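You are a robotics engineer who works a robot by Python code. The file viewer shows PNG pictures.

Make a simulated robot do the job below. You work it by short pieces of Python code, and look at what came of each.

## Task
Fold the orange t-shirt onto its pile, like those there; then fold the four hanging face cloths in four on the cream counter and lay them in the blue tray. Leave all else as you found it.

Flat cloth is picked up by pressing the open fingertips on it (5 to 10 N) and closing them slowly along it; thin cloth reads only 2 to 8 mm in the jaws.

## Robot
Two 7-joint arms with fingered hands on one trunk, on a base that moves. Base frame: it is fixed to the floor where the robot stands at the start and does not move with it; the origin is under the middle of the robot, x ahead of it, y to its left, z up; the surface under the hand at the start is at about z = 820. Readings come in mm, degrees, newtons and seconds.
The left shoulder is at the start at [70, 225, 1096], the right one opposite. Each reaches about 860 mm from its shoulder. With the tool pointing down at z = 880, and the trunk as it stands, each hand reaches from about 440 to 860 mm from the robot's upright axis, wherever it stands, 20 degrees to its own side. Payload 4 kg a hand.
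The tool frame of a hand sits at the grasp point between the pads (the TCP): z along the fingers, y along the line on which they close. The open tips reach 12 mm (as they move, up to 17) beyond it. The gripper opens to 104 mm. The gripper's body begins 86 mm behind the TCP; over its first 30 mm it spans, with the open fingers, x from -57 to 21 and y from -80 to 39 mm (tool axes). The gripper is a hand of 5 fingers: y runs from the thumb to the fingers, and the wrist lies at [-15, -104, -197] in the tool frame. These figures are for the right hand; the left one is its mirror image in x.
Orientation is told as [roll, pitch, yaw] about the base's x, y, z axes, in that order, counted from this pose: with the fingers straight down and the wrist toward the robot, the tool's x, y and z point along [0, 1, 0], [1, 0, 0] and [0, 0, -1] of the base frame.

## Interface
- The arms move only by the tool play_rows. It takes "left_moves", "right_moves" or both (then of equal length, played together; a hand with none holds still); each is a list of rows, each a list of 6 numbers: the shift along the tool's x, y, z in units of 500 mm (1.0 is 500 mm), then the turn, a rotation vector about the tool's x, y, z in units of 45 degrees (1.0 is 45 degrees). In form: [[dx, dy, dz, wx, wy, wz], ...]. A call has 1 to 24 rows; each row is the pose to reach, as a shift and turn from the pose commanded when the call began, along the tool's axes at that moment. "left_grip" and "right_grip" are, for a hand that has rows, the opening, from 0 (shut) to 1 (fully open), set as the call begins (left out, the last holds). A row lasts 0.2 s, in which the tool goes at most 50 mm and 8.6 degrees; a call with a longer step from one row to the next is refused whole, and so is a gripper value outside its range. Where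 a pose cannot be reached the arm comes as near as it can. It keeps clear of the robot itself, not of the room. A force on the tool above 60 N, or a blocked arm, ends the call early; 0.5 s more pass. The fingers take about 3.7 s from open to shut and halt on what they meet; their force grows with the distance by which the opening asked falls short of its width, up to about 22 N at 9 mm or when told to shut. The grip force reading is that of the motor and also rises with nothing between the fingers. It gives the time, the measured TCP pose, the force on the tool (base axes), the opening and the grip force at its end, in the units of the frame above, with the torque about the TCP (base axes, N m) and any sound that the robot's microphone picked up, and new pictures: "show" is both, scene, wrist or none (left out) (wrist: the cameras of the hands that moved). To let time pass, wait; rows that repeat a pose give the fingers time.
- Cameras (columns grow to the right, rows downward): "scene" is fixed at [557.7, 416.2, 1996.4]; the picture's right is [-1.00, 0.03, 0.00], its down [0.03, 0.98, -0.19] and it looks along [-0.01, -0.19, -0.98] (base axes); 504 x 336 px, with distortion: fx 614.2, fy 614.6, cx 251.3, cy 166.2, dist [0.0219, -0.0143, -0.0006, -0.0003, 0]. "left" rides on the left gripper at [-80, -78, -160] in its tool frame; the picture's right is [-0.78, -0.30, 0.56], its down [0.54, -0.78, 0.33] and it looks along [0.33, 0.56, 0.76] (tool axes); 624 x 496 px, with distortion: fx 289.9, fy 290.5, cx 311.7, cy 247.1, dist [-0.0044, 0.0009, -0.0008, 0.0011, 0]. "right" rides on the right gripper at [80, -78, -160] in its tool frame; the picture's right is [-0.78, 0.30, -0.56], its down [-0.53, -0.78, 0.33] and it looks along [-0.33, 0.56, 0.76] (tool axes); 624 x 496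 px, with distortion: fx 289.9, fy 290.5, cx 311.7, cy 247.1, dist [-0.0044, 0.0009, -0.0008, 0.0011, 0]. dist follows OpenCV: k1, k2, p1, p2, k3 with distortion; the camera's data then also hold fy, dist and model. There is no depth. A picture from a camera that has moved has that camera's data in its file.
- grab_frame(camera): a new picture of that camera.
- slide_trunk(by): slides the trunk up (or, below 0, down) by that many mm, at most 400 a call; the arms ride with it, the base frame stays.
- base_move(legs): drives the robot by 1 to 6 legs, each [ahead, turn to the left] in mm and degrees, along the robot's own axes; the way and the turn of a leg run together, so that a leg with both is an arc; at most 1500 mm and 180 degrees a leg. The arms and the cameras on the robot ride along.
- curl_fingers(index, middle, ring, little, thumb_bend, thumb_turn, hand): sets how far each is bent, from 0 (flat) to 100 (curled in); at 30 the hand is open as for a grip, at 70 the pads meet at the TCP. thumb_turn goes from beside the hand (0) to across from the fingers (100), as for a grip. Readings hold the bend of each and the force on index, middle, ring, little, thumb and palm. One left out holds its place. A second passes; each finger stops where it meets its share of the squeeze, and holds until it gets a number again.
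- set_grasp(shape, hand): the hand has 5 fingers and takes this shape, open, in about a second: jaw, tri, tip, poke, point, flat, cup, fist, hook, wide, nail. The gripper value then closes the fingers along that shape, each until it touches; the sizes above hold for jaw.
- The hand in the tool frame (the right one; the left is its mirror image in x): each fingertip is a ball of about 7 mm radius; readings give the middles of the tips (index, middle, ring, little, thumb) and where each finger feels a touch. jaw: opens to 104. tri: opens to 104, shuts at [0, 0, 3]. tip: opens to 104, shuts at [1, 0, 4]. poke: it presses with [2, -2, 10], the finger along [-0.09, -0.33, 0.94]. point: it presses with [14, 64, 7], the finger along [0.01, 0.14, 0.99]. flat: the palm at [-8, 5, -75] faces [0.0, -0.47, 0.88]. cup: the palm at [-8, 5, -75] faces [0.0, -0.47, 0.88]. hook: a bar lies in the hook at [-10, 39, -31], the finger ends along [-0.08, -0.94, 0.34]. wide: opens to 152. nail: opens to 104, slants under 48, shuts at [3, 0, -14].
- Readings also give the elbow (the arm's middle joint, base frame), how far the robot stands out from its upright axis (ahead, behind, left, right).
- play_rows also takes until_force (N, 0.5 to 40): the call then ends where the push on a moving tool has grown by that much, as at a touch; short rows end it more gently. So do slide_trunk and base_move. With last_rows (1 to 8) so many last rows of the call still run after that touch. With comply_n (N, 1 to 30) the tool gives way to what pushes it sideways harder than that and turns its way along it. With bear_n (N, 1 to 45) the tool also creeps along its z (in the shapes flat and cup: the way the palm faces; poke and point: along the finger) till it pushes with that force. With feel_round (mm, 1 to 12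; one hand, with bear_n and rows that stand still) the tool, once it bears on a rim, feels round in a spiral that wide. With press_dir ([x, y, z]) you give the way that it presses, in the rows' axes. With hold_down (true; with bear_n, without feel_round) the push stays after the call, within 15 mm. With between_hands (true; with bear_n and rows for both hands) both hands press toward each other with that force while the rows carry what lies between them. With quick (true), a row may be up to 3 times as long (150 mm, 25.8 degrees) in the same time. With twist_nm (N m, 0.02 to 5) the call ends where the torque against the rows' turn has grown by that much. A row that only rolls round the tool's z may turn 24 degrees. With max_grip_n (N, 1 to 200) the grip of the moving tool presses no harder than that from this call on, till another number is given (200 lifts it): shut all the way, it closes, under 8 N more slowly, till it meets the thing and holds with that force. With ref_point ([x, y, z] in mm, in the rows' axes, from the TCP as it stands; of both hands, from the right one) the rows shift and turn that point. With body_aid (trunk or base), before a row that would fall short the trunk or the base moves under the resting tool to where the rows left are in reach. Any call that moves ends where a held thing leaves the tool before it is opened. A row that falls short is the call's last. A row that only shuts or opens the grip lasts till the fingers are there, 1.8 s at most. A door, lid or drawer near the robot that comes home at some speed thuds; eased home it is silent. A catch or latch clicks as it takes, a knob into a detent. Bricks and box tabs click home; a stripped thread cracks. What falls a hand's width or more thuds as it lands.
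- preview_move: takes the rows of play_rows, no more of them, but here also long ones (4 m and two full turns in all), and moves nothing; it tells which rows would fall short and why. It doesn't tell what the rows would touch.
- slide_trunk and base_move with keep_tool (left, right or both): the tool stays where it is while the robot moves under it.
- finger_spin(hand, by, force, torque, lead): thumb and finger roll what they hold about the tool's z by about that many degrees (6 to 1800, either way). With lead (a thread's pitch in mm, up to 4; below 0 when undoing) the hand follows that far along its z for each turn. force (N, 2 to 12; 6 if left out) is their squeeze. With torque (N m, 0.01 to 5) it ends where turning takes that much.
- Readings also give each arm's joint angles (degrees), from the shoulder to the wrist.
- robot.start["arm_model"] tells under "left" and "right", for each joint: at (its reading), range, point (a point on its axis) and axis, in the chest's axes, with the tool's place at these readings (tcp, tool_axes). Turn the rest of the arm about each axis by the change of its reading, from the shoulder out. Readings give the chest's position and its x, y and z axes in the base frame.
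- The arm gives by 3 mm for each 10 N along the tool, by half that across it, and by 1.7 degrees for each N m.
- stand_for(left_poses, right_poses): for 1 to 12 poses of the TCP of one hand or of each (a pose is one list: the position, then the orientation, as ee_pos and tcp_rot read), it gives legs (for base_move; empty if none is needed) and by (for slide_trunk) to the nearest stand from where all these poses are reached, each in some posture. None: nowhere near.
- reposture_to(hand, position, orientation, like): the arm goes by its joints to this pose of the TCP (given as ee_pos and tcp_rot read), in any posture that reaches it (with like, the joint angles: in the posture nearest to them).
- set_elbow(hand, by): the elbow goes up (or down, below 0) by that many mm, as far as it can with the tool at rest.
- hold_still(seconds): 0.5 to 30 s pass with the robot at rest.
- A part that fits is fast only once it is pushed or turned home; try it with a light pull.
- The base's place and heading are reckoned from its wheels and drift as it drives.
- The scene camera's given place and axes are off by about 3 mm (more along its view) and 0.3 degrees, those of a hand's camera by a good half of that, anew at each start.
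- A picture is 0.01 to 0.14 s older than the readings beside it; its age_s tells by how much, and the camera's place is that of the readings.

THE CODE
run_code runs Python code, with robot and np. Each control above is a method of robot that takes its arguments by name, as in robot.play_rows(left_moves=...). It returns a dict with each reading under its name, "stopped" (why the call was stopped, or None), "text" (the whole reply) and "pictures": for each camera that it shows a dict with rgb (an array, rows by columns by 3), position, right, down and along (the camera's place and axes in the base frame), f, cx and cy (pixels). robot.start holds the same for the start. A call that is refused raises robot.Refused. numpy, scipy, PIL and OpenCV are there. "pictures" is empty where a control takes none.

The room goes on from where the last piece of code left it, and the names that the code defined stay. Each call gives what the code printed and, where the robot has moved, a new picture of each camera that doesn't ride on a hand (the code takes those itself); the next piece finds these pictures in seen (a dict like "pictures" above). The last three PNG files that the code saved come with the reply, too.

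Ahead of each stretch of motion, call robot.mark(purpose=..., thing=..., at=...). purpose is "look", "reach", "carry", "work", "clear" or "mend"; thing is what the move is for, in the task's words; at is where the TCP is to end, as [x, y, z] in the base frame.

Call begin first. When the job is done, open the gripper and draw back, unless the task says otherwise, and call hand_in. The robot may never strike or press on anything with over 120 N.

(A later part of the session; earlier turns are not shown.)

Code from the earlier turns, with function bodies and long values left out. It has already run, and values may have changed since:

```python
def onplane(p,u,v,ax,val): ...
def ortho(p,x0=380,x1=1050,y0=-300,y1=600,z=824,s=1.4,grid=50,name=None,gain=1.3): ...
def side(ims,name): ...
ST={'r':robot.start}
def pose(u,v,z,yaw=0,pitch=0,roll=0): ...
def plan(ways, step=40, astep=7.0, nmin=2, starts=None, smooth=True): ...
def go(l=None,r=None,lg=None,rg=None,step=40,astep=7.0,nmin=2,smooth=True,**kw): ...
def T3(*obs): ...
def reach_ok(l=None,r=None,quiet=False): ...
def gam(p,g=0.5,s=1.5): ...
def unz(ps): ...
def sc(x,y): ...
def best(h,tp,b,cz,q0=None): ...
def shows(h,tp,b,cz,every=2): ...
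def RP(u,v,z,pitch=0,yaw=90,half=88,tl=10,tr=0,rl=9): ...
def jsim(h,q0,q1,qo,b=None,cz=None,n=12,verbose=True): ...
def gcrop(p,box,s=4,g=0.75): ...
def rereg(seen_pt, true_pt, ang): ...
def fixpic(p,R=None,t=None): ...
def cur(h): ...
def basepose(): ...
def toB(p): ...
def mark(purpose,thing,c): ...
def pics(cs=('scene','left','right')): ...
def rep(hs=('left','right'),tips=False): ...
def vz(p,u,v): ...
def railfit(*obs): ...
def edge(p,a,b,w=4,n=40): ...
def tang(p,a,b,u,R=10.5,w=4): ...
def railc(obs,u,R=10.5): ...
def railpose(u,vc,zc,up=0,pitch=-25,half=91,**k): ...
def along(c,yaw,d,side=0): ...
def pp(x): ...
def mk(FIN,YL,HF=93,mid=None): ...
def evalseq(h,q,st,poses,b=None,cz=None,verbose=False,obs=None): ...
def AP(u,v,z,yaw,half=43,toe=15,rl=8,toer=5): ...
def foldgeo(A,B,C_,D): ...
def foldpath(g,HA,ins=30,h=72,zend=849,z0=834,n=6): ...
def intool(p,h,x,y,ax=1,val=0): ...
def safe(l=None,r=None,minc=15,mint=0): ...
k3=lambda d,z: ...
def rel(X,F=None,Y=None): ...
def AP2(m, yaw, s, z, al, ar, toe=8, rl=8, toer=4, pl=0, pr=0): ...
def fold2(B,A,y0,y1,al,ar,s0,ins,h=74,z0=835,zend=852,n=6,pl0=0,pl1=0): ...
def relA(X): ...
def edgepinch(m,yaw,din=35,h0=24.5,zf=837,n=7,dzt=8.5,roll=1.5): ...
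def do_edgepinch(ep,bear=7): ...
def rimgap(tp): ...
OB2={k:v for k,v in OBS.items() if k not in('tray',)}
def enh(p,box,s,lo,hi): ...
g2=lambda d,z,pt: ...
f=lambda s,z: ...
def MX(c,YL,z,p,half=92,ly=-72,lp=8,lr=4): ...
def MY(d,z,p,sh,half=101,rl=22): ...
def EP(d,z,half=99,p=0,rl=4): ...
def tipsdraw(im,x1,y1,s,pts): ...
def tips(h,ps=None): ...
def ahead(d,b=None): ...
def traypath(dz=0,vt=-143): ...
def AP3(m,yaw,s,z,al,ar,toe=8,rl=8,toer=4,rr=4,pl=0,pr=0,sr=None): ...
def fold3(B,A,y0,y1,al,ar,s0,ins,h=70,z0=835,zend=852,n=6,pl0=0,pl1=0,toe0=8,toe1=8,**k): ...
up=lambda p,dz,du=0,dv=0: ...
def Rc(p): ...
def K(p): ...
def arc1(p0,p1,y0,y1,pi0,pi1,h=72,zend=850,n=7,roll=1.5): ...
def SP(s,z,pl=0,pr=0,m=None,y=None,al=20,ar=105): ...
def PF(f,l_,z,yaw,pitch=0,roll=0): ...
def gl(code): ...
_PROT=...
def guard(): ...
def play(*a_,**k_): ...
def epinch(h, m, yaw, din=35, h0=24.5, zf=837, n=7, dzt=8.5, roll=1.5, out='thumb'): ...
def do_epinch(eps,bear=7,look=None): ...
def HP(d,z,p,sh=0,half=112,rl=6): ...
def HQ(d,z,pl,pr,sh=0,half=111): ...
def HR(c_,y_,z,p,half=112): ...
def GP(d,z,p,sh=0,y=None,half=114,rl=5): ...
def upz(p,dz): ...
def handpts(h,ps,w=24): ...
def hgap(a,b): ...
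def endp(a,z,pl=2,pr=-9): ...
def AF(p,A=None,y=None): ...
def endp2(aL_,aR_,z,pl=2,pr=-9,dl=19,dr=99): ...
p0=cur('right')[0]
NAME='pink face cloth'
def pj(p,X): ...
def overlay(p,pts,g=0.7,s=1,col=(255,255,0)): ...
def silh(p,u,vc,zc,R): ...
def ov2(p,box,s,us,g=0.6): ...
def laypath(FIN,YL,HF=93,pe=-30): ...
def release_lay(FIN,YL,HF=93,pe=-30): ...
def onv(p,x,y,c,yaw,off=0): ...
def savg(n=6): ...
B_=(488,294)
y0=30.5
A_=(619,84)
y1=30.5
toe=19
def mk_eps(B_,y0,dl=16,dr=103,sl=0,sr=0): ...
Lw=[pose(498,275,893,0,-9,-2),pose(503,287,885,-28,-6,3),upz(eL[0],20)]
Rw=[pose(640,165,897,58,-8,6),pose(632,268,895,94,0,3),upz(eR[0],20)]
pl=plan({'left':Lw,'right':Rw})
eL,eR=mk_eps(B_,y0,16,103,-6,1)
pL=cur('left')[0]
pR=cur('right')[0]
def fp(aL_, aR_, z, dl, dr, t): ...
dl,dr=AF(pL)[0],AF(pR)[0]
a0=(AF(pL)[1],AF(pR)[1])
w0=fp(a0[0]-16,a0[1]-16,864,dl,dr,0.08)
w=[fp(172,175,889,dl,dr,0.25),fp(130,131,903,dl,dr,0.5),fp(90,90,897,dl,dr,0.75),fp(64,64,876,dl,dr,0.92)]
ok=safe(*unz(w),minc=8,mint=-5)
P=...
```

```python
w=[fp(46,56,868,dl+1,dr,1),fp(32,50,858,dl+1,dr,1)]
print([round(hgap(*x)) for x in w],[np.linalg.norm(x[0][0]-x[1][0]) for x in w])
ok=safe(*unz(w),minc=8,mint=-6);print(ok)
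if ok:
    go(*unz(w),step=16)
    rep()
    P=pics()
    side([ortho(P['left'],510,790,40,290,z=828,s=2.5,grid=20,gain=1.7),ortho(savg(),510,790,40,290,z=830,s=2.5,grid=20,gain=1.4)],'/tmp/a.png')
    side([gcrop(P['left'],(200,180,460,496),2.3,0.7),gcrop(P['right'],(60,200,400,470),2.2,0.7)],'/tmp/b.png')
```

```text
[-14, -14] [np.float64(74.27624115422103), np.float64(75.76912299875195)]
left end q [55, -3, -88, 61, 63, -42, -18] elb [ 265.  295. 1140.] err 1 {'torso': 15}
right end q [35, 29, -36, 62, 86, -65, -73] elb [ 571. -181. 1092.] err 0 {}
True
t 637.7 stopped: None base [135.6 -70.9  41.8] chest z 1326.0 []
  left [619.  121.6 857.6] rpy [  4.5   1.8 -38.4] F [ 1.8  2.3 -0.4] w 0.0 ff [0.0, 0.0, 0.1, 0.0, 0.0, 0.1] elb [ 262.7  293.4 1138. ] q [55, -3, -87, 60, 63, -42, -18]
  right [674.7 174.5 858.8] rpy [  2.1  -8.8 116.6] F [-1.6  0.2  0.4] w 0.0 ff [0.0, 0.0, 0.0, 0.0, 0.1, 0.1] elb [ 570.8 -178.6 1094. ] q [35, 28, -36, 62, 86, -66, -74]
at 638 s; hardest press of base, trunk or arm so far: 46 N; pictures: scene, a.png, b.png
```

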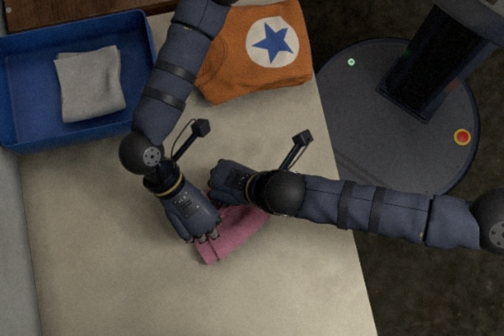

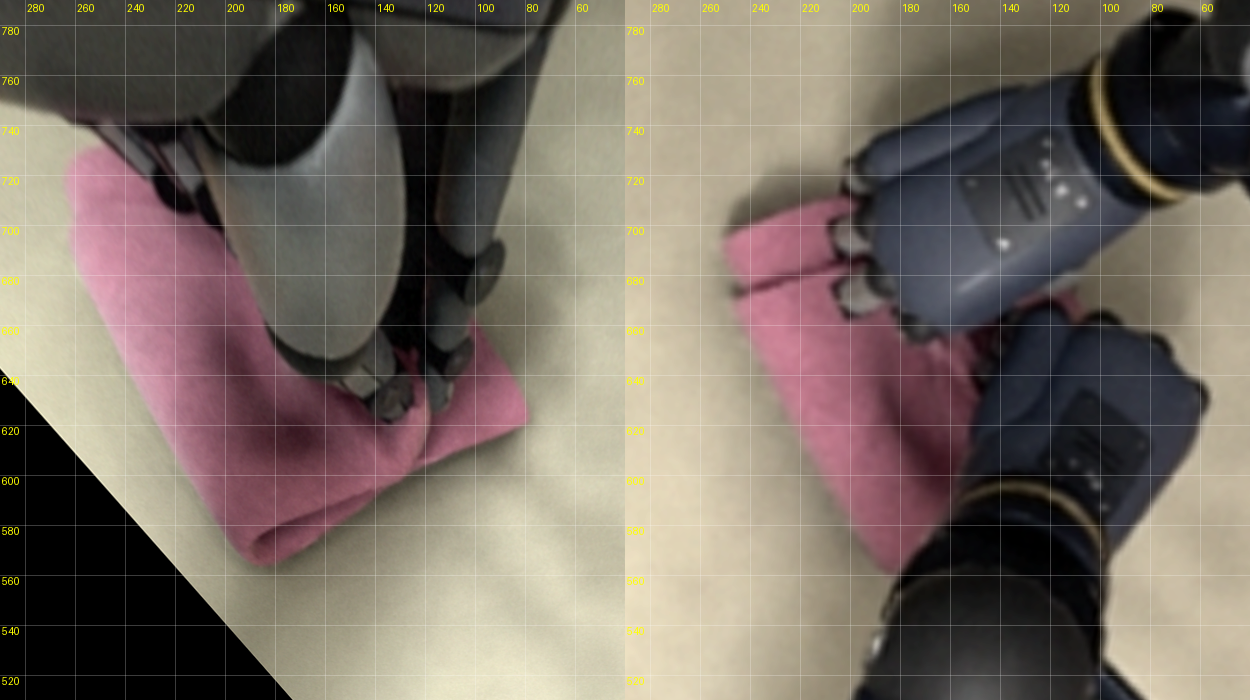

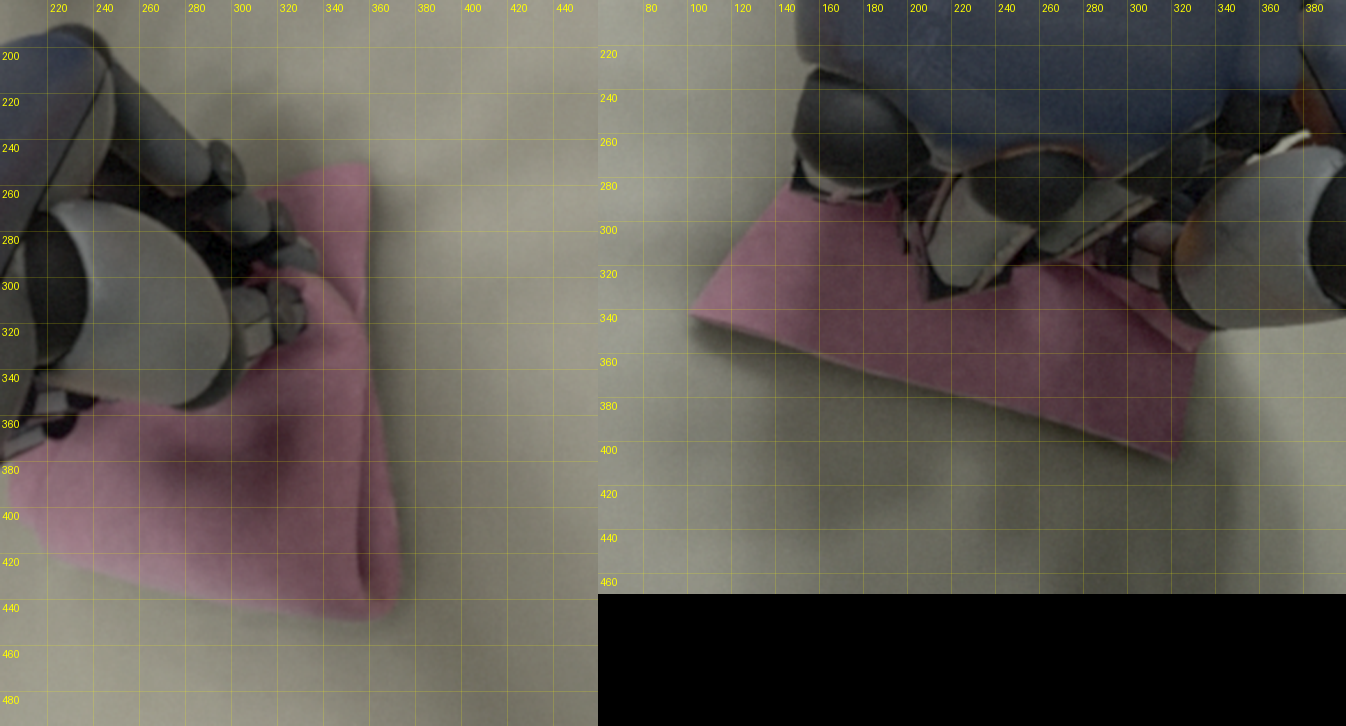

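```python
go(*fp(30,52,852,dl+1,dr+2,1),step=14)
mark('clear',NAME,fp(12,24,892,dl,dr+4,1)[1])
go(*fp(27,48,851,dl+1,dr+3,1),lg=0.27,rg=0.27,nmin=5)
rep()
P=pics(('left','right'));a=[gcrop(P['left'],(200,180,460,496),2.3,0.7),gcrop(P['right'],(60,200,400,470),2.2,0.7)];side(a,'/tmp/b.png')
w=[fp(12,26,852,dl,dr+4,1),fp(8,18,866,dl,dr+5,1),fp(12,18,895,dl-2,dr+8,1)]
print(reach_ok(*unz(w)))
if ST['ok']: go(*unz(w),step=18)
rep()
P=pics()
side([ortho(P['left'],510,790,40,290,z=830,s=2.5,grid=20,gain=1.7),ortho(savg(),510,790,40,290,z=832,s=2.5,grid=20,gain=1.4)],'/tmp/a.png')
side([gam(P['left'],0.7,1),gam(P['right'],0.7,1)],'/tmp/c.png')
```

```text
t 640.7 stopped: None base [135.6 -70.9  41.8] chest z 1326.0 []
  left [622.5 117.3 850.7] rpy [  4.3   1.9 -38.7] F [-1.1  1.   0.2] w 28.9 ff [0.1, 0.1, 0.0, 0.0, 0.0, 0.0] elb [ 267.   285.2 1136. ] q [54, -5, -87, 58, 64, -42, -20]
  right [678.5 175.6 850.5] rpy [  2.   -9.2 116.3] F [ 1.   1.6 -0.1] w 21.4 ff [0.1, 0.1, 0.0, 0.0, 0.0, 0.0] elb [ 568.8 -174.1 1092. ] q [35, 27, -36, 59, 86, -65, -76]
True
t 642.2 stopped: None base [135.6 -70.9  41.8] chest z 1325.4 []
  left [627.3 102.5 895.1] rpy [  4.9   2.1 -38.2] F [ 0.9 -0.6 -2.1] w 28.9 ff [0.1, 0.0, 0.0, 0.0, 0.0, 0.0] elb [ 275.5  295.6 1156. ] q [59, -4, -88, 65, 62, -46, -11]
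  right [697.6 150.6 895.2] rpy [  1.8  -8.6 116.3] F [ 0.8  2.1 -0.8] w 26.2 ff [0.0, 0.1, 0.0, 0.0, 0.0, 0.1] elb [ 585.9 -202.6 1109. ] q [36, 34, -36, 66, 89, -69, -71]
at 642 s; hardest press of base, trunk or arm so far: 46 N; pictures: scene, b.png, a.png, c.png
```

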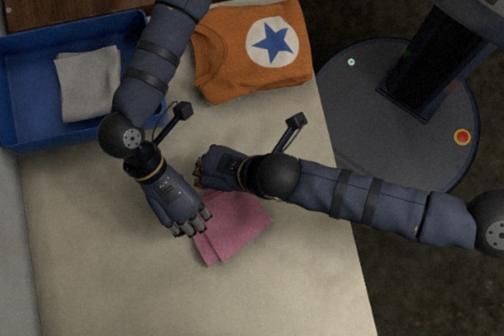

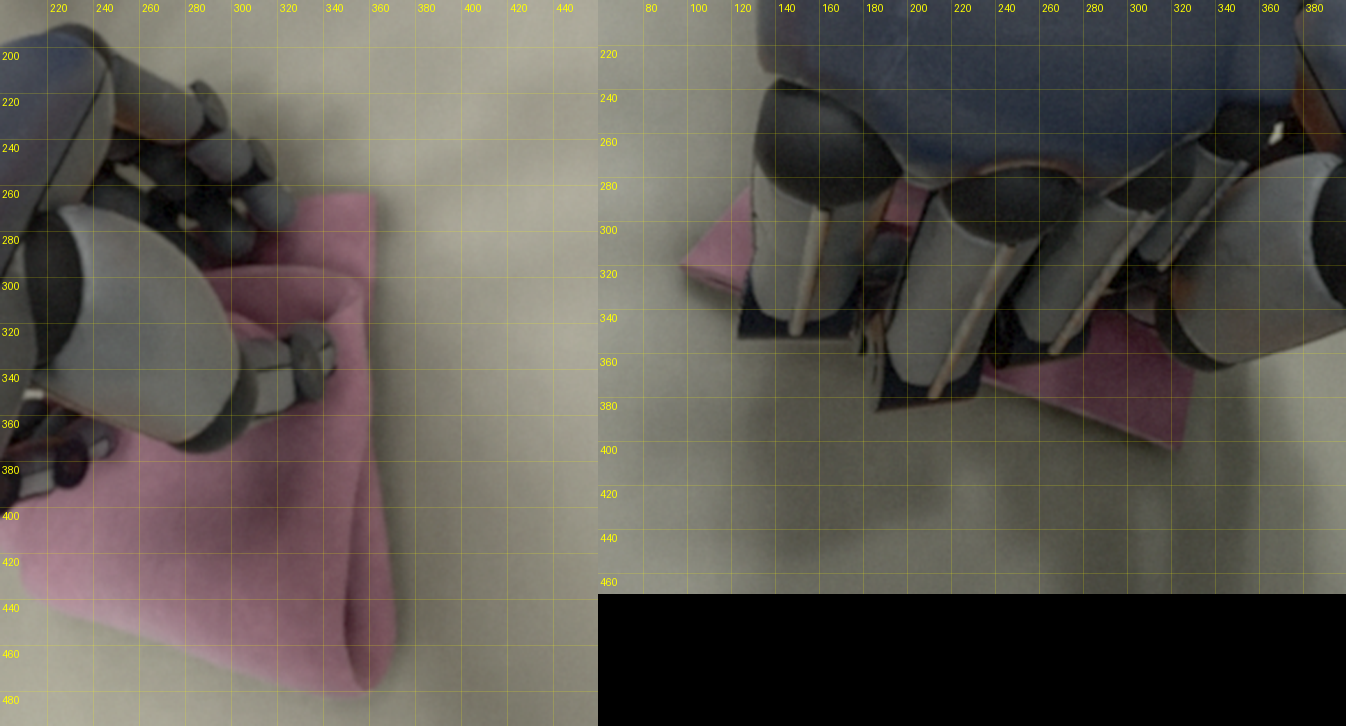

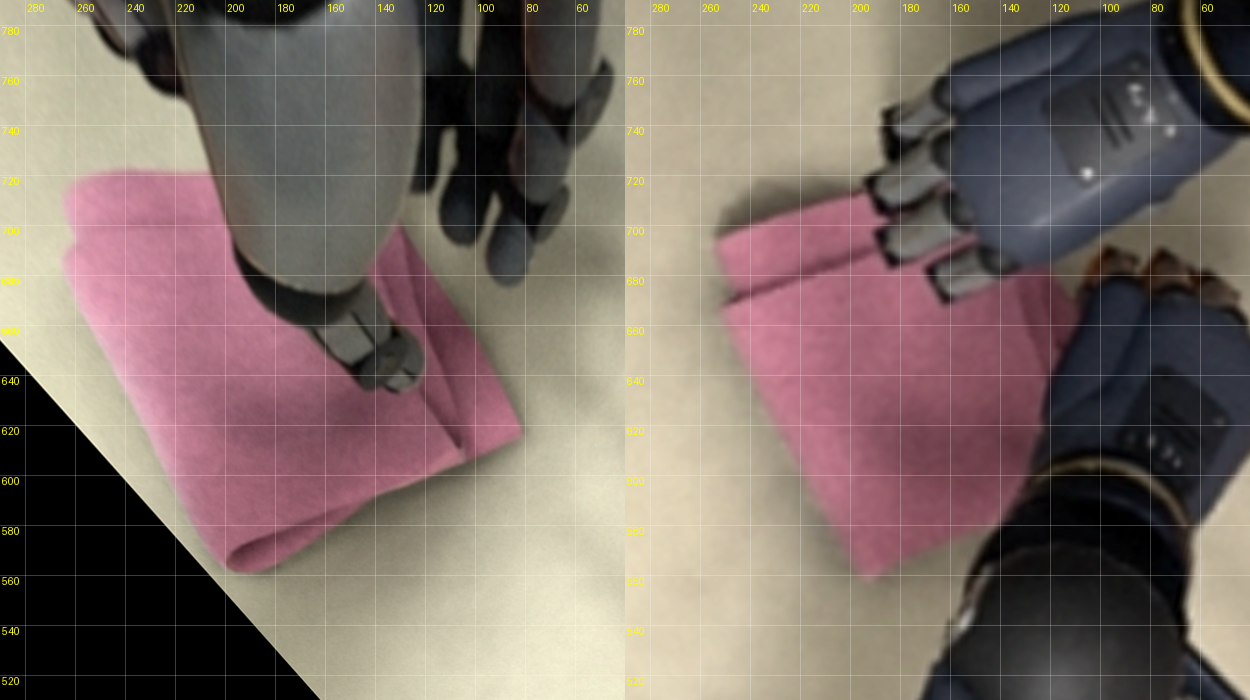

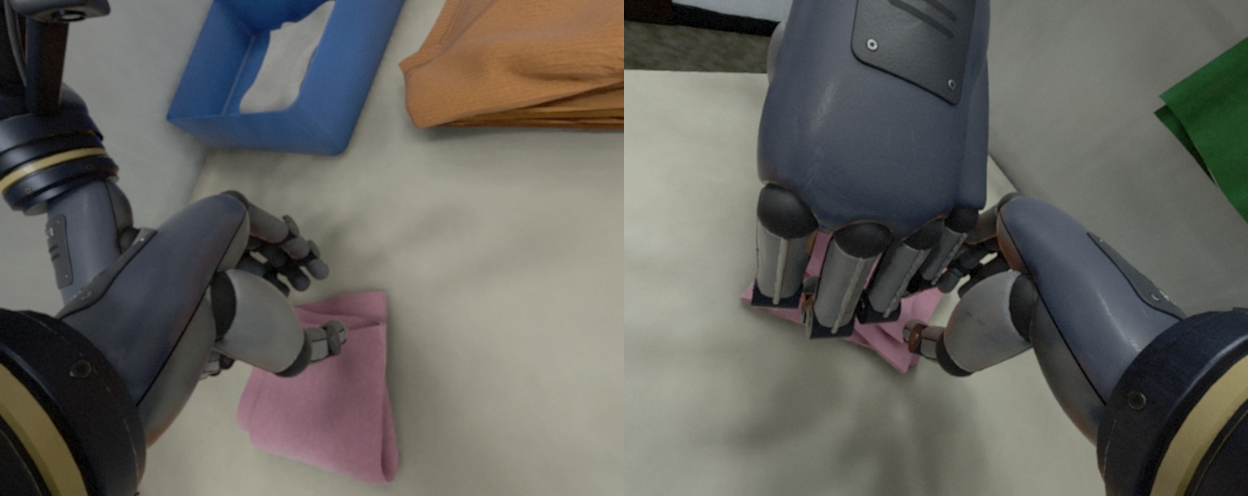

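```python
m=(586,147);ym=28.5
ep=epinch('right',m,ym,din=42,h0=28.5,zf=837.6,n=7,dzt=9.8,roll=1.5)
Lw=[pose(575,180,920,-28,0,3),pose(525,270,955,-2,-10,0),pose(510,320,990,22,-18,-3)]
Rw=[pose(692,150,903,98,-8,2),pose(640,152,897,58,-9,2),upz(ep[0],28)]
pl=plan({'left':Lw,'right':Rw});print([round(hgap(a,b)) for a,b in zip(pl['left'],pl['right'])])
ok=safe(Lw,Rw,minc=12,mint=-3);print(ok)
if ok:
    mark('reach',NAME,ep[0])
    go(Lw,Rw,lg=0.31,rg=0.41)
    rep(tips=True)
    P=pics()
    ims=[tipsdraw(ortho(p_,510,790,40,290,z=826,s=2.5,grid=20,gain=g_),790,290,2.5,tips('right',ep[0])) for p_,g_ in ((P['right'],1.8),(savg(),1.4))]
    side(ims,'/tmp/a.png')
    side([gam(P['left'],0.7,1),gam(P['right'],0.7,1)],'/tmp/c.png')
```

```text
[4, 8, 16, 30, 45, 59, 72, 86, 99, 87, 78, 74, 75, 77]
left end q [40, 34, -65, 113, 10, -59, 56] elb [  64.  396. 1115.] err 0 {'torso': 24}
right end q [-1, 10, -26, 107, -22, -66, 46] elb [ 380. -219.  999.] err 0 {'torso': 31}
True
t 645.5 stopped: None base [135.6 -70.9  41.8] chest z 1325.8 []
  left [511.  321.3 989.6] rpy [ -3.1 -17.7  22.1] F [-0.1 -0.9 -1. ] w 31.6 ff [0.0, 0.1, 0.0, 0.1, 0.0, 0.0] elb [  63.7  392.9 1112. ] q [40, 34, -64, 112, 10, -59, 55]
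    tips [[534.7, 324.1, 993.0], [528.3, 340.4, 992.5], [522.7, 354.9, 995.3], [513.0, 369.4, 1007.1], [490.0, 312.8, 979.1]]
  right [597.4 153.7 864.6] rpy [ 1.6 -9.8 28.7] F [1.2 1.4 0.1] w 42.2 ff [0.0, 0.1, 0.0, 0.1, 0.0, 0.0] elb [ 391.5 -223.  1001. ] q [1, 12, -28, 106, -21, -66, 48]
    tips [[619.2, 172.0, 865.8], [627.3, 157.4, 865.0], [635.9, 143.4, 868.2], [643.1, 129.0, 880.3], [571.7, 139.1, 856.0]]
at 645 s; hardest press of base, trunk or arm so far: 46 N; pictures: scene, a.png, c.png
```

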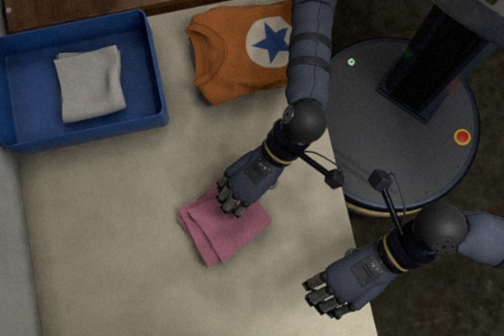

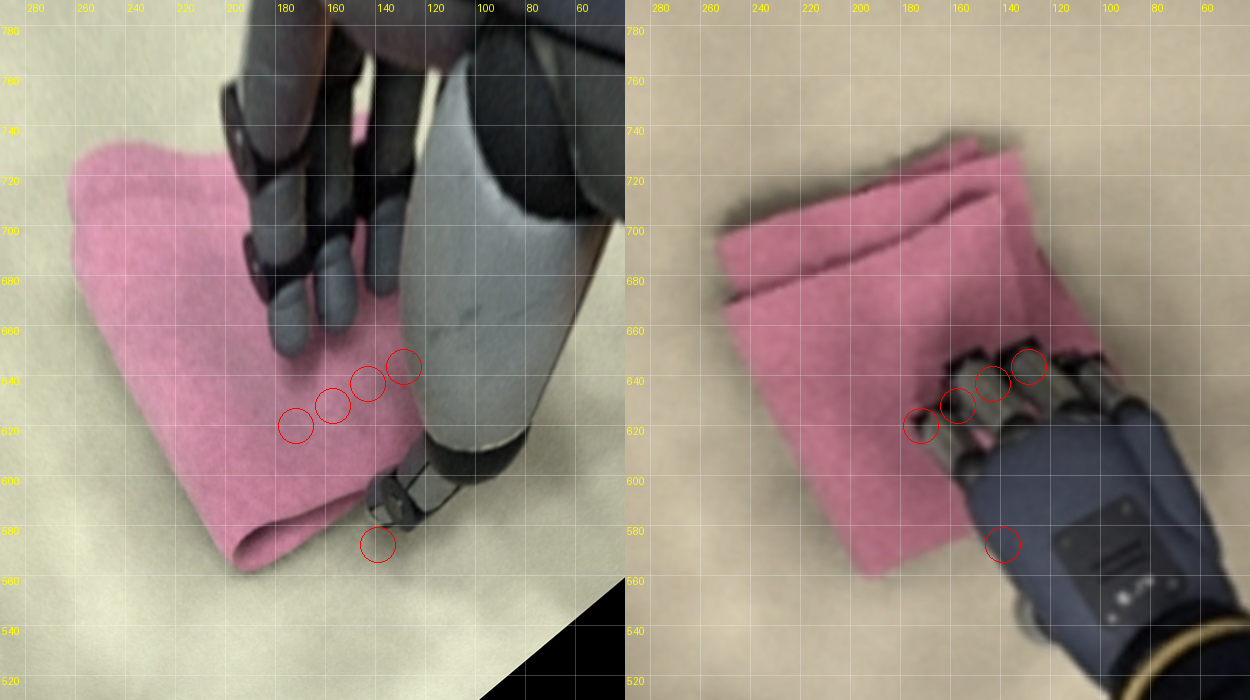

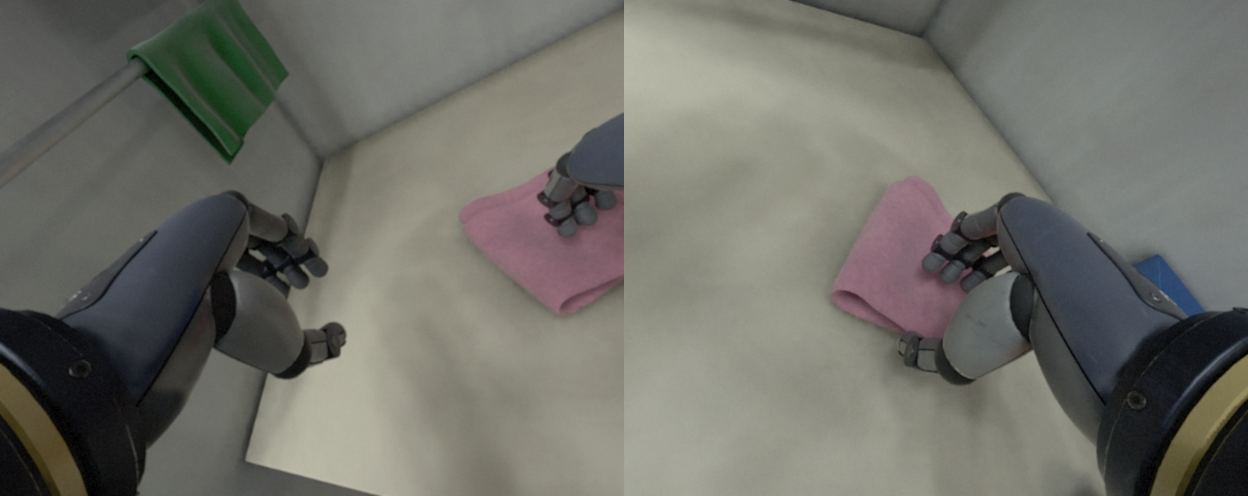

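```python
ep=epinch('right',along(m,ym,4,7),ym,din=42,h0=28.5,zf=837.6,n=7,dzt=9.8,roll=1.5)
do_epinch({'right':ep})
mark('carry',NAME,traypath(22)[-1])
p0=cur('right')[0]
go(r=pose(*along(p0,ym,12),p0[2]+42,ym,-29,1),step=18)
rep(('right',),tips=True)
P=pics(('left','right'))
side([gcrop(P['left'],(400,100,624,340),2.8,0.7),gcrop(P['right'],(160,160,420,400),2.8,0.7)],'/tmp/b.png')
```

```text
t 647.7 stopped: None base [135.6 -70.9  41.8] chest z 1325.6 []
  right [598.4 161.3 836.7] rpy [  1.5 -10.4  28.5] F [-1.  -0.9  6. ] w 43.9 ff [0.0, 0.0, 0.0, 0.0, 0.4, 0.0] elb [ 402.4 -220.3 1003. ] q [2, 13, -32, 100, -23, -63, 54]
    tips [[620.2, 179.5, 838.2], [628.3, 164.9, 837.4], [636.1, 151.7, 839.9], [643.9, 136.4, 852.8], [572.8, 146.9, 827.8]]
Traceback (most recent call last):
  File "code297", line 2, in <module>
    do_epinch({'right':ep})
    ~~~~~~~~~^^^^^^^^^^^^^^
  File "code237", line 9, in do_epinch
    play({h:[(p_+[0,0,dz_[h]],R_) for p_,R_ in eps[h][1:]] for h in hs},**{h[0]+'g':0.0 for h in hs},bear_n=bear)
    ~~~~^^^^^^^^^^^^^^^^^^^^^^^^^^^^^^^^^^^^^^^^^^^^^^^^^^^^^^^^^^^^^^^^^^^^^^^^^^^^^^^^^^^^^^^^^^^^^^^^^^^^^^^^^
  File "code231", line 8, in play
    guard();return _play(*a_,**k_)
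                   ~~~~~^^^^^^^^^^
  File "code15", line 8, in play
    r=upd(robot.play_rows(**a,**kw))
          ~~~~~~~~~~~~~~~^^^^^^^^^^
Refused: row 7 steps farther than a row can; nothing moved
at 648 s; hardest press of base, trunk or arm so far: 46 N; pictures: scene
```

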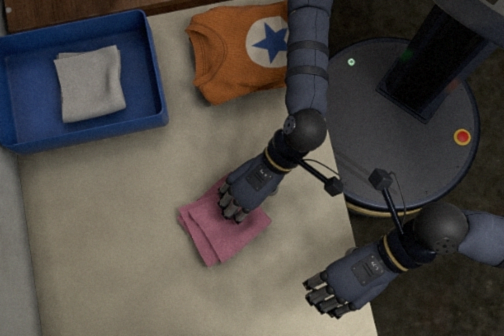

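```python
def epinch(h,m,yaw,din=35,h0=24.5,zf=837,n=7,dzt=8.5,roll=1.5,out='thumb'):
    res=[];sg=1 if out=='thumb' else -1;tp_=None
    for hh in np.r_[np.linspace(h0,8.5,n+1),8.5,8.5,8.5]:
        th=np.arcsin(dzt/(2*hh))
        if tp_ is not None: th=min(th,tp_+np.radians(6.5))
        tp_=th;a_=din-hh*np.cos(th)-3.5*np.sin(th);z_=zf-dzt+hh*np.sin(th)+3.5*np.cos(th)
        res.append(pose(*along(m,yaw,a_),z_,yaw=yaw if sg>0 else yaw+180,pitch=-sg*np.degrees(th),roll=roll))
    return res
if 'epinch' in _PROT: _PROT['epinch']=epinch
ep=epinch('right',along(m,ym,4,7),ym,din=42,h0=28.5,zf=837.6,n=7,dzt=9.8,roll=1.5)
dz_0=min(cur('right')[0][2]-ep[0][0][2],0);print(dz_0)
play({'right':[(p_+[0,0,dz_0],R_) for p_,R_ in ep[1:]]},rg=0.0,bear_n=7)
rep(('right',),tips=True)
mark('carry',NAME,traypath(22)[-1])
p0=cur('right')[0]
go(r=pose(*along(p0,ym,12),p0[2]+42,ym,-30,1),step=18)
rep(('right',),tips=True)
P=pics(('left','right'))
side([gcrop(P['left'],(400,100,624,340),2.8,0.7),gcrop(P['right'],(160,160,420,400),2.8,0.7)],'/tmp/b.png')
```

```text
0
t 650.2 stopped: None base [135.8 -70.9  41.8] chest z 1325.6 []
  right [614.3 171.8 840.2] rpy [  1.5 -35.1  28.7] F [-2.1  0.8  9.4] w 1.0 ff [0.0, 0.0, 0.1, 0.0, 3.9, 0.1] elb [ 364.3 -234.3  999. ] q [-4, 10, -32, 92, -65, -44, 83]
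    tips [[618.6, 181.7, 840.3], [627.4, 165.5, 838.4], [629.7, 148.1, 840.2], [630.4, 131.3, 849.7], [605.4, 165.9, 828.6]]
t 651.5 stopped: None base [135.6 -70.9  41.8] chest z 1325.6 []
  right [625.2 175.9 878.2] rpy [  1.  -29.7  28.4] F [-0.6  1.2  0. ] w 0.0 ff [0.0, 0.1, 0.0, 0.1, 0.0, 0.0] elb [ 392.7 -231.5 1002. ] q [0, 14, -34, 100, -47, -53, 68]
    tips [[627.2, 185.8, 876.6], [634.7, 170.0, 874.7], [636.2, 151.1, 877.5], [641.6, 135.7, 888.5], [615.5, 172.0, 867.4]]
at 652 s; hardest press of base, trunk or arm so far: 46 N; pictures: scene, b.png
```

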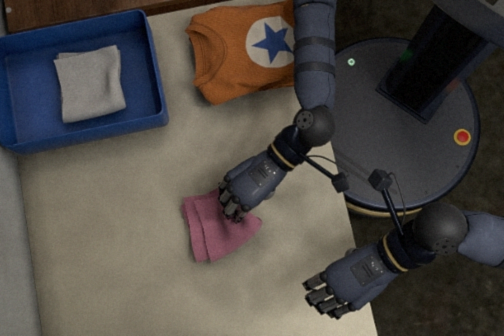

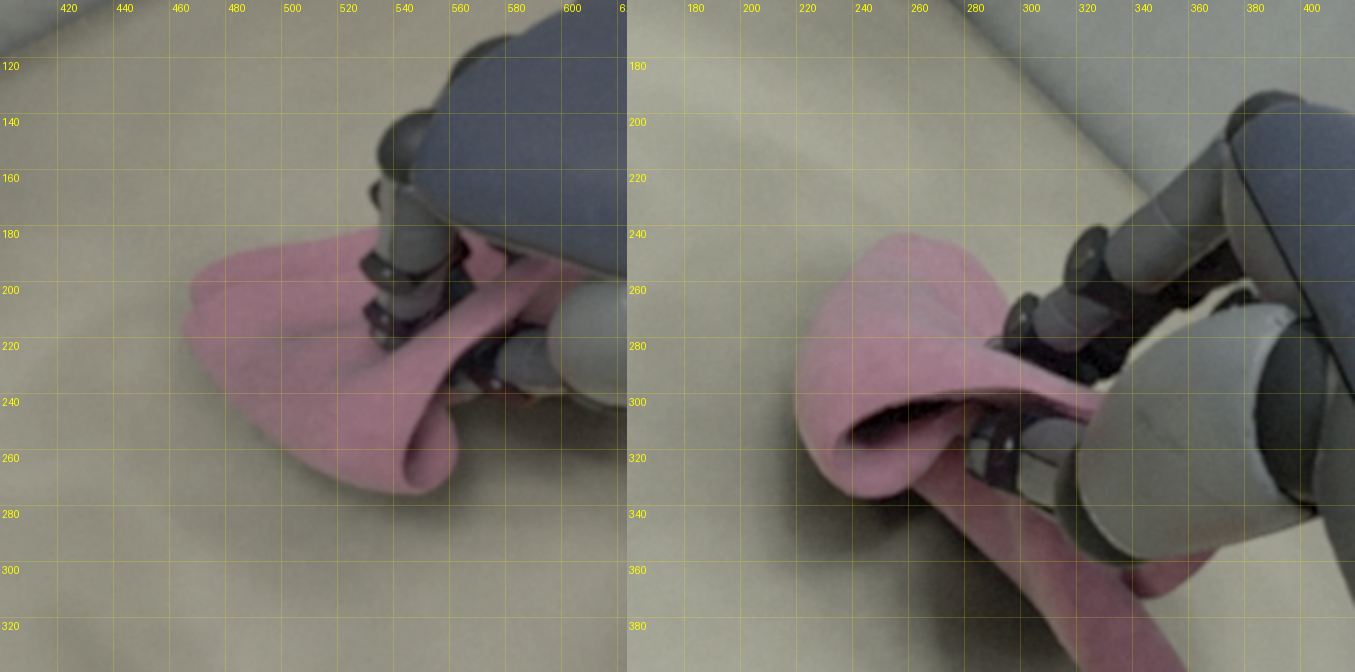

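```python
side([gcrop(P['right'],(210,250,420,480),4,0.55)],'/tmp/b.png')
side([gcrop(P['left'],(510,170,624,290),6,0.6)],'/tmp/a.png')
pth=tips('right');print(pj(P['right'],pth),pj(P['left'],pth))
for px in ((280,302),(265,322),(300,352),(330,400)):
    print(px,[np.round(onplane(P['right'],*px,2,z)) for z in (825,845,865)])
```

```text
[[294.6 289.7]
 [313.2 304.2]
 [335.5 320.9]
 [364.  324.7]
 [293.5 319.8]] [[540.8 221.5]
 [561.5 210.9]
 [590.1 200.1]
 [613.2 179.2]
 [566.8 233.7]]
(280, 302) [array([679., 192., 825.]), array([650., 189., 845.]), array([622., 187., 865.])]
(265, 322) [array([645., 187., 825.]), array([621., 185., 845.]), array([596., 183., 865.])]
(300, 352) [array([651., 150., 825.]), array([626., 153., 845.]), array([601., 156., 865.])]
(330, 400) [array([639., 110., 825.]), array([616., 118., 845.]), array([592., 126., 865.])]
at 652 s; hardest press of base, trunk or arm so far: 46 N; pictures: b.png, a.png
```

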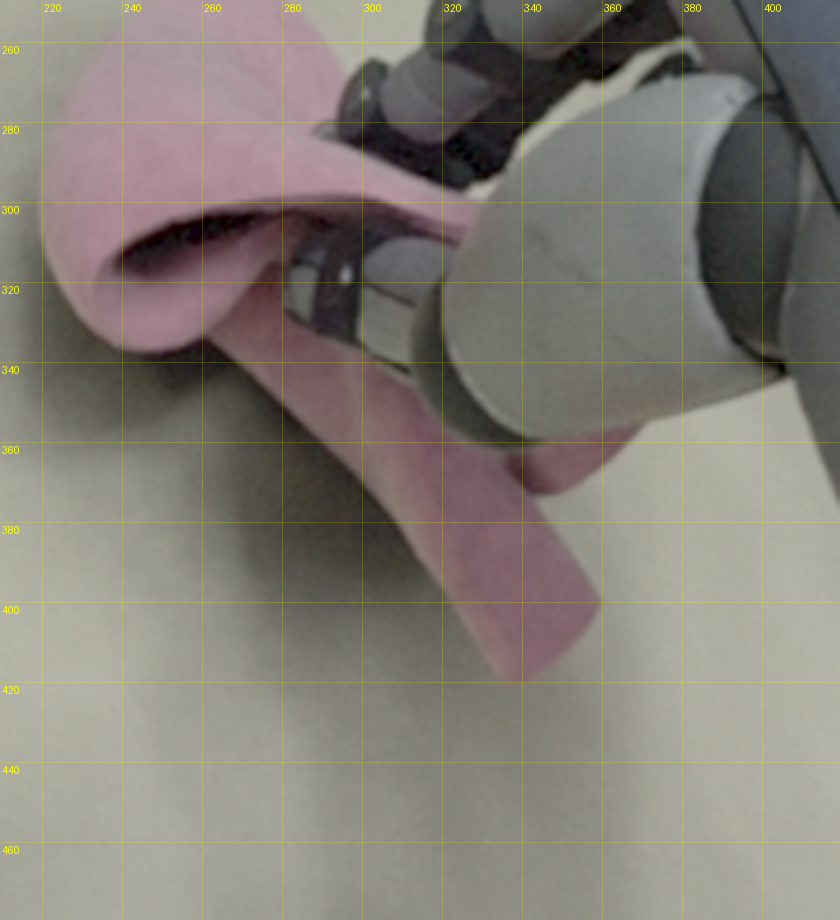

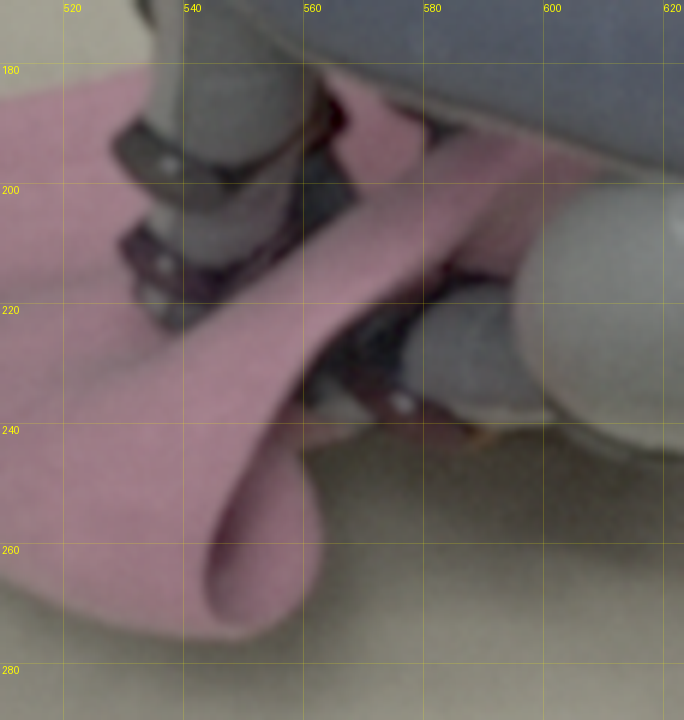

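```python
go(r=[pose(*along(p0,ym,40),925,ym,-30,1),pose(*along(p0,ym,85,-10),995,26,-30,0.5)],step=25)
rep(('right',),tips=True)
P=pics(('left','right'))
side([gcrop(P['left'],(380,20,624,280),2.6,0.7),gcrop(P['right'],(160,180,440,480),2.3,0.7)],'/tmp/b.png')
```

```text
t 653.5 stopped: None base [135.6 -70.9  41.8] chest z 1325.7 []
  right [693.6 204.2 995. ] rpy [  0.7 -29.8  26.1] F [-0.7  0.3  0.9] w 0.0 ff [0.0, 0.0, 0.0, 0.0, 0.0, 0.0] elb [ 451.9 -178.3 1016. ] q [14, 13, -29, 107, -30, -66, 51]
    tips [[696.1, 213.2, 993.2], [704.7, 200.0, 992.4], [703.5, 178.9, 994.4], [708.2, 163.3, 1005.5], [683.7, 200.6, 984.2]]
at 654 s; hardest press of base, trunk or arm so far: 46 N; pictures: scene, b.png
```

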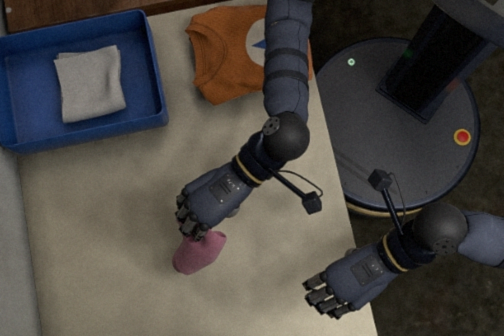

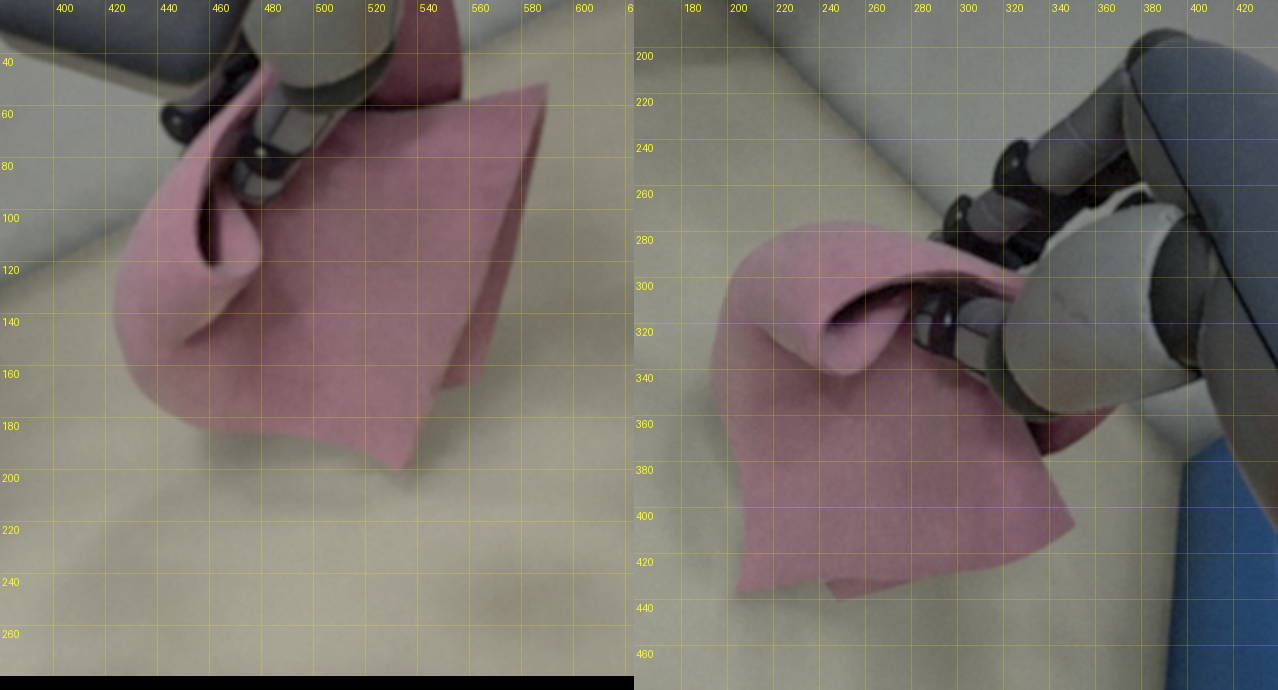

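```python
tc=cur('right')[0]
for nm,a,b in (('near right',(590,52),(352,407)),('far outer',(534,201),(204,437)),('far inner',(565,166),(248,441)),('spine near',(468,128),(248,340)),('upper corner',(556,58),(338,378))):
    X,e=T3((P['left'],*a),(P['right'],*b));print(nm,X,e,AF(X,tc[:2],26),round(X[2]-tc[2]))
```

```text
Traceback (most recent call last):
  File "code301", line 3, in <module>
    X,e=T3((P['left'],*a),(P['right'],*b));print(nm,X,e,AF(X,tc[:2],26),round(X[2]-tc[2]))
                                                        ~~^^^^^^^^^^^^^
  File "code264", line 6, in AF
    A=A or A_;y=np.radians(y1 if y is None else y);d=np.array(p[:2])-np.array(A)
      ^^^^^^^
ValueError: The truth value of an array with more than one element is ambiguous. Use a.any() or a.all()
at 654 s; hardest press of base, trunk or arm so far: 46 N; pictures: none, as the robot has not moved
```

```python
for nm,a,b in (('near right',(590,52),(352,407)),('far outer',(534,201),(204,437)),('far inner',(565,166),(248,441)),('spine near',(468,128),(248,340)),('upper corner',(556,58),(338,378))):
    X,e=T3((P['left'],*a),(P['right'],*b));print(nm,X,e,AF(X,tuple(tc[:2]),26),round(X[2]-tc[2]))
```

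```text
near right [672.5 138.7 979.1] [1.3, 1.3] (np.float64(-47.6), np.float64(-49.6)) -16
far outer [673.1 183.9 854.5] [1.0, 1.0] (np.float64(-27.3), np.float64(-9.3)) -141
far inner [678.5 157.7 881.9] [2.3, 2.3] (np.float64(-34.0), np.float64(-35.2)) -113
spine near [647.  213.5 979.9] [1.5, 1.5] (np.float64(-37.8), np.float64(28.8)) -15
upper corner [676.1 155.6 984. ] [1.6, 1.6] (np.float64(-36.9), np.float64(-36.0)) -11
at 654 s; hardest press of base, trunk or arm so far: 46 N; pictures: none, as the robot has not moved
```

```python
vt=-141
def traypath2(top,vt=-141,L=141,ue=827):
    # top: height of what it is laid on
    t=top-824
    return [pose(795,35,1085,12,-34),pose(872,-135,1085+t*0.4,0,-45),pose(958,vt,L+top+26,0,-45),pose(948,vt,L+top+2,0,-44),pose(915,vt,L+top-22,0,-38),pose(878,vt,top+80,0,-27),pose(843,vt,top+46,0,-14),pose(ue,vt,top+28,0,-7)]
tp=traypath2(838)
o,Q=evalseq('right',ST['r']['right_joint angles'],cur('right'),tp,verbose=True,obs=OB2)
print([rimgap(x) for x in tp], reach_ok(None,tp))
if max(x[0] for x in o)<4:
    go(r=tp[:3],step=36)
    P=pics(('right',));a=gcrop(P['right'],(140,180,440,480),2.2,0.7);side([a],'/tmp/a.png')
    if ST['ok']: go(r=tp[3:],step=26)
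    rep(('right',),tips=True)
    P=pics()
    side([gcrop(savg(),(0,0,220,200),3.2,0.7),gcrop(P['right'],(140,140,440,440),2.2,0.7)],'/tmp/b.png')
```

```text
r [ 795.   35. 1085.] (0, 22, 43, 'torso') [9, 30, -9, 122, -19, -74, 48] [ 492. -270. 1043.]
   r [ 872. -135. 1091.] (0, 22, 78, 'torso') [-11, 38, 14, 118, -23, -55, 60] [ 452. -365. 1068.]
   r [ 958. -141. 1005.] (0, 29, 47, 'fan') [1, 34, 10, 90, -34, -36, 68] [ 480. -318. 1055.]
   r [ 948. -141.  981.] (0, 55, 50, 'fan') [-1, 32, 10, 89, -37, -35, 70] [ 469. -314. 1048.]
   r [ 915. -141.  957.] (0, 50, 56, 'fan') [-5, 33, 9, 94, -29, -40, 67] [ 455. -332. 1050.]
   r [ 878. -141.  918.] (0, 47, 63, 'fan') [-8, 35, 6, 97, -17, -47, 62] [ 452. -349. 1058.]
   r [ 843. -141.  884.] (0, 46, 62, 'fan') [-9, 39, 4, 98, -2, -55, 57] [ 460. -360. 1068.]
   r [ 827. -141.  866.] (0, 47, 58, 'fan') [-8, 40, 3, 97, 6, -59, 54] [ 467. -361. 1072.]
[168, 183, 113, 91, 83, 63, 41, 31] True
t 661.8 stopped: None base [135.6 -70.9  41.8] chest z 1325.9 []
  right [ 827.3 -140.4  868. ] rpy [ 0.3 -7.1  0.2] F [2.2 1.5 4.7] w 0.0 ff [0.1, 0.0, 0.1, 0.0, 0.0, 0.0] elb [ 464.3 -358.5 1070. ] q [-8, 39, 4, 96, 6, -58, 53]
    tips [[830.9, -132.4, 864.3], [831.6, -148.7, 862.3], [824.0, -167.4, 868.1], [827.0, -183.5, 879.8], [813.4, -140.1, 862.1]]
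at 662 s; hardest press of base, trunk or arm so far: 46 N; pictures: scene, a.png, b.png
```

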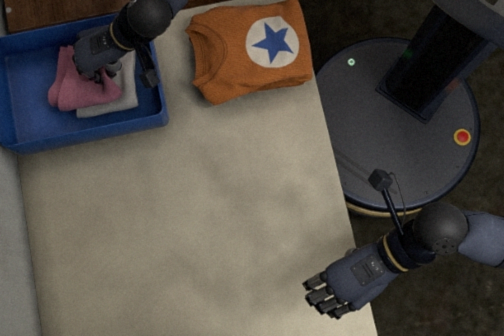

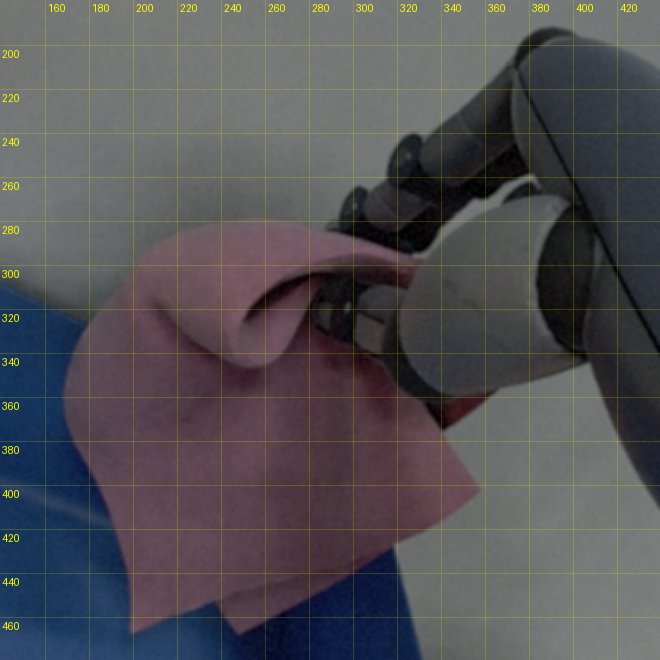

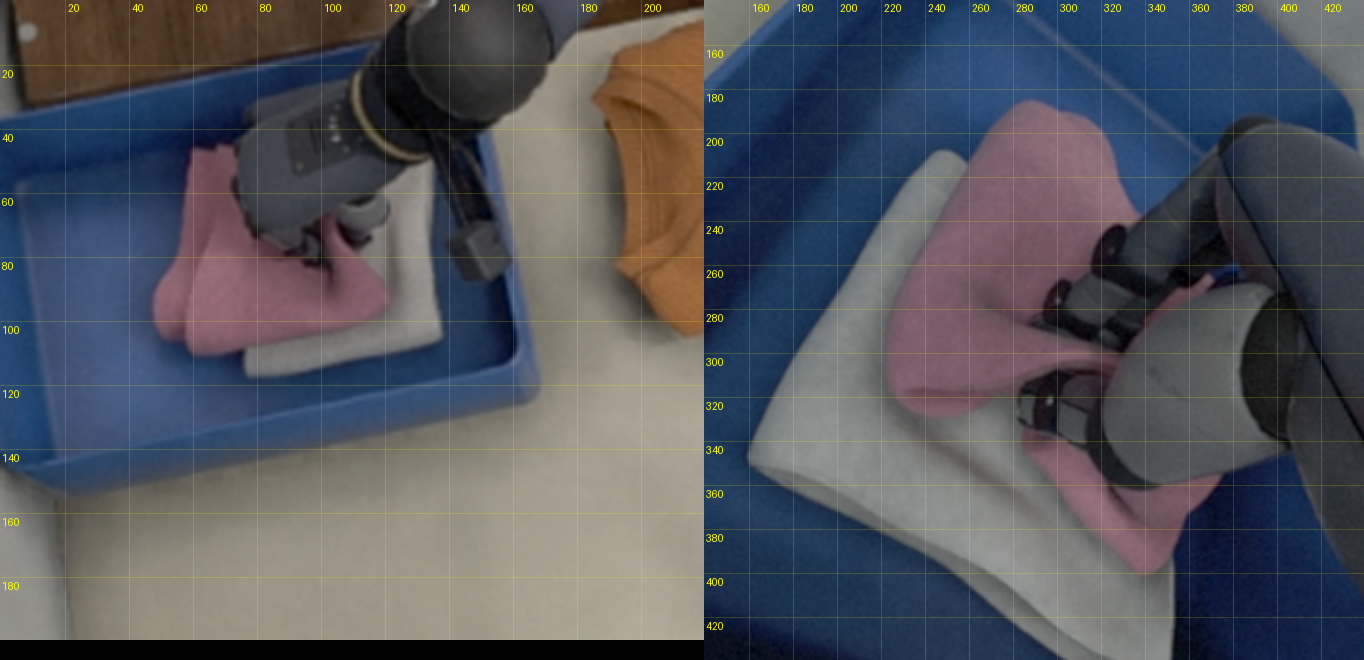

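```python
mark('clear',NAME,pose(805,vt+16,985))
go(r=pose(820,vt,869,0,-4),rg=0.29,nmin=6)
def go_on(**k):
    go(**k)
    if ST['r']['stopped'] and 'left the tool' in ST['r']['stopped']:
        hs=[h for h in 'lr' if h in k];n_=len(k[hs[0]]);z_=cur('right' if hs[0]=='r' else 'left')[0]
        i_=int(np.argmin([np.linalg.norm(x[0]-z_) for x in k[hs[0]]]));i_=min(i_+1,n_-1)
        go(**{**k,**{h:k[h][i_:] for h in hs}})
go_on(r=[pose(802,vt,878,0,1),pose(802,vt,900,0,2),pose(808,vt,945,0,0),pose(805,vt+16,985,4,-5)],step=26)
rep(('right',))
P=pics()
side([gcrop(savg(),(0,0,220,200),3.2,0.7),gcrop(P['right'],(140,140,440,440),2.2,0.7)],'/tmp/b.png')
```

```text
t 665.5 stopped: None base [135.6 -70.9  41.8] chest z 1324.9 []
  right [ 805.7 -125.5  984.6] rpy [-0.  -4.4  3.9] F [-0.4  1.4 -0.7] w 30.9 ff [0.1, 0.0, 0.1, 0.0, 0.0, 0.0] elb [ 496.4 -384.2 1108. ] q [-7, 49, 9, 113, 20, -77, 50]
at 665 s; hardest press of base, trunk or arm so far: 46 N; pictures: scene, b.png
```

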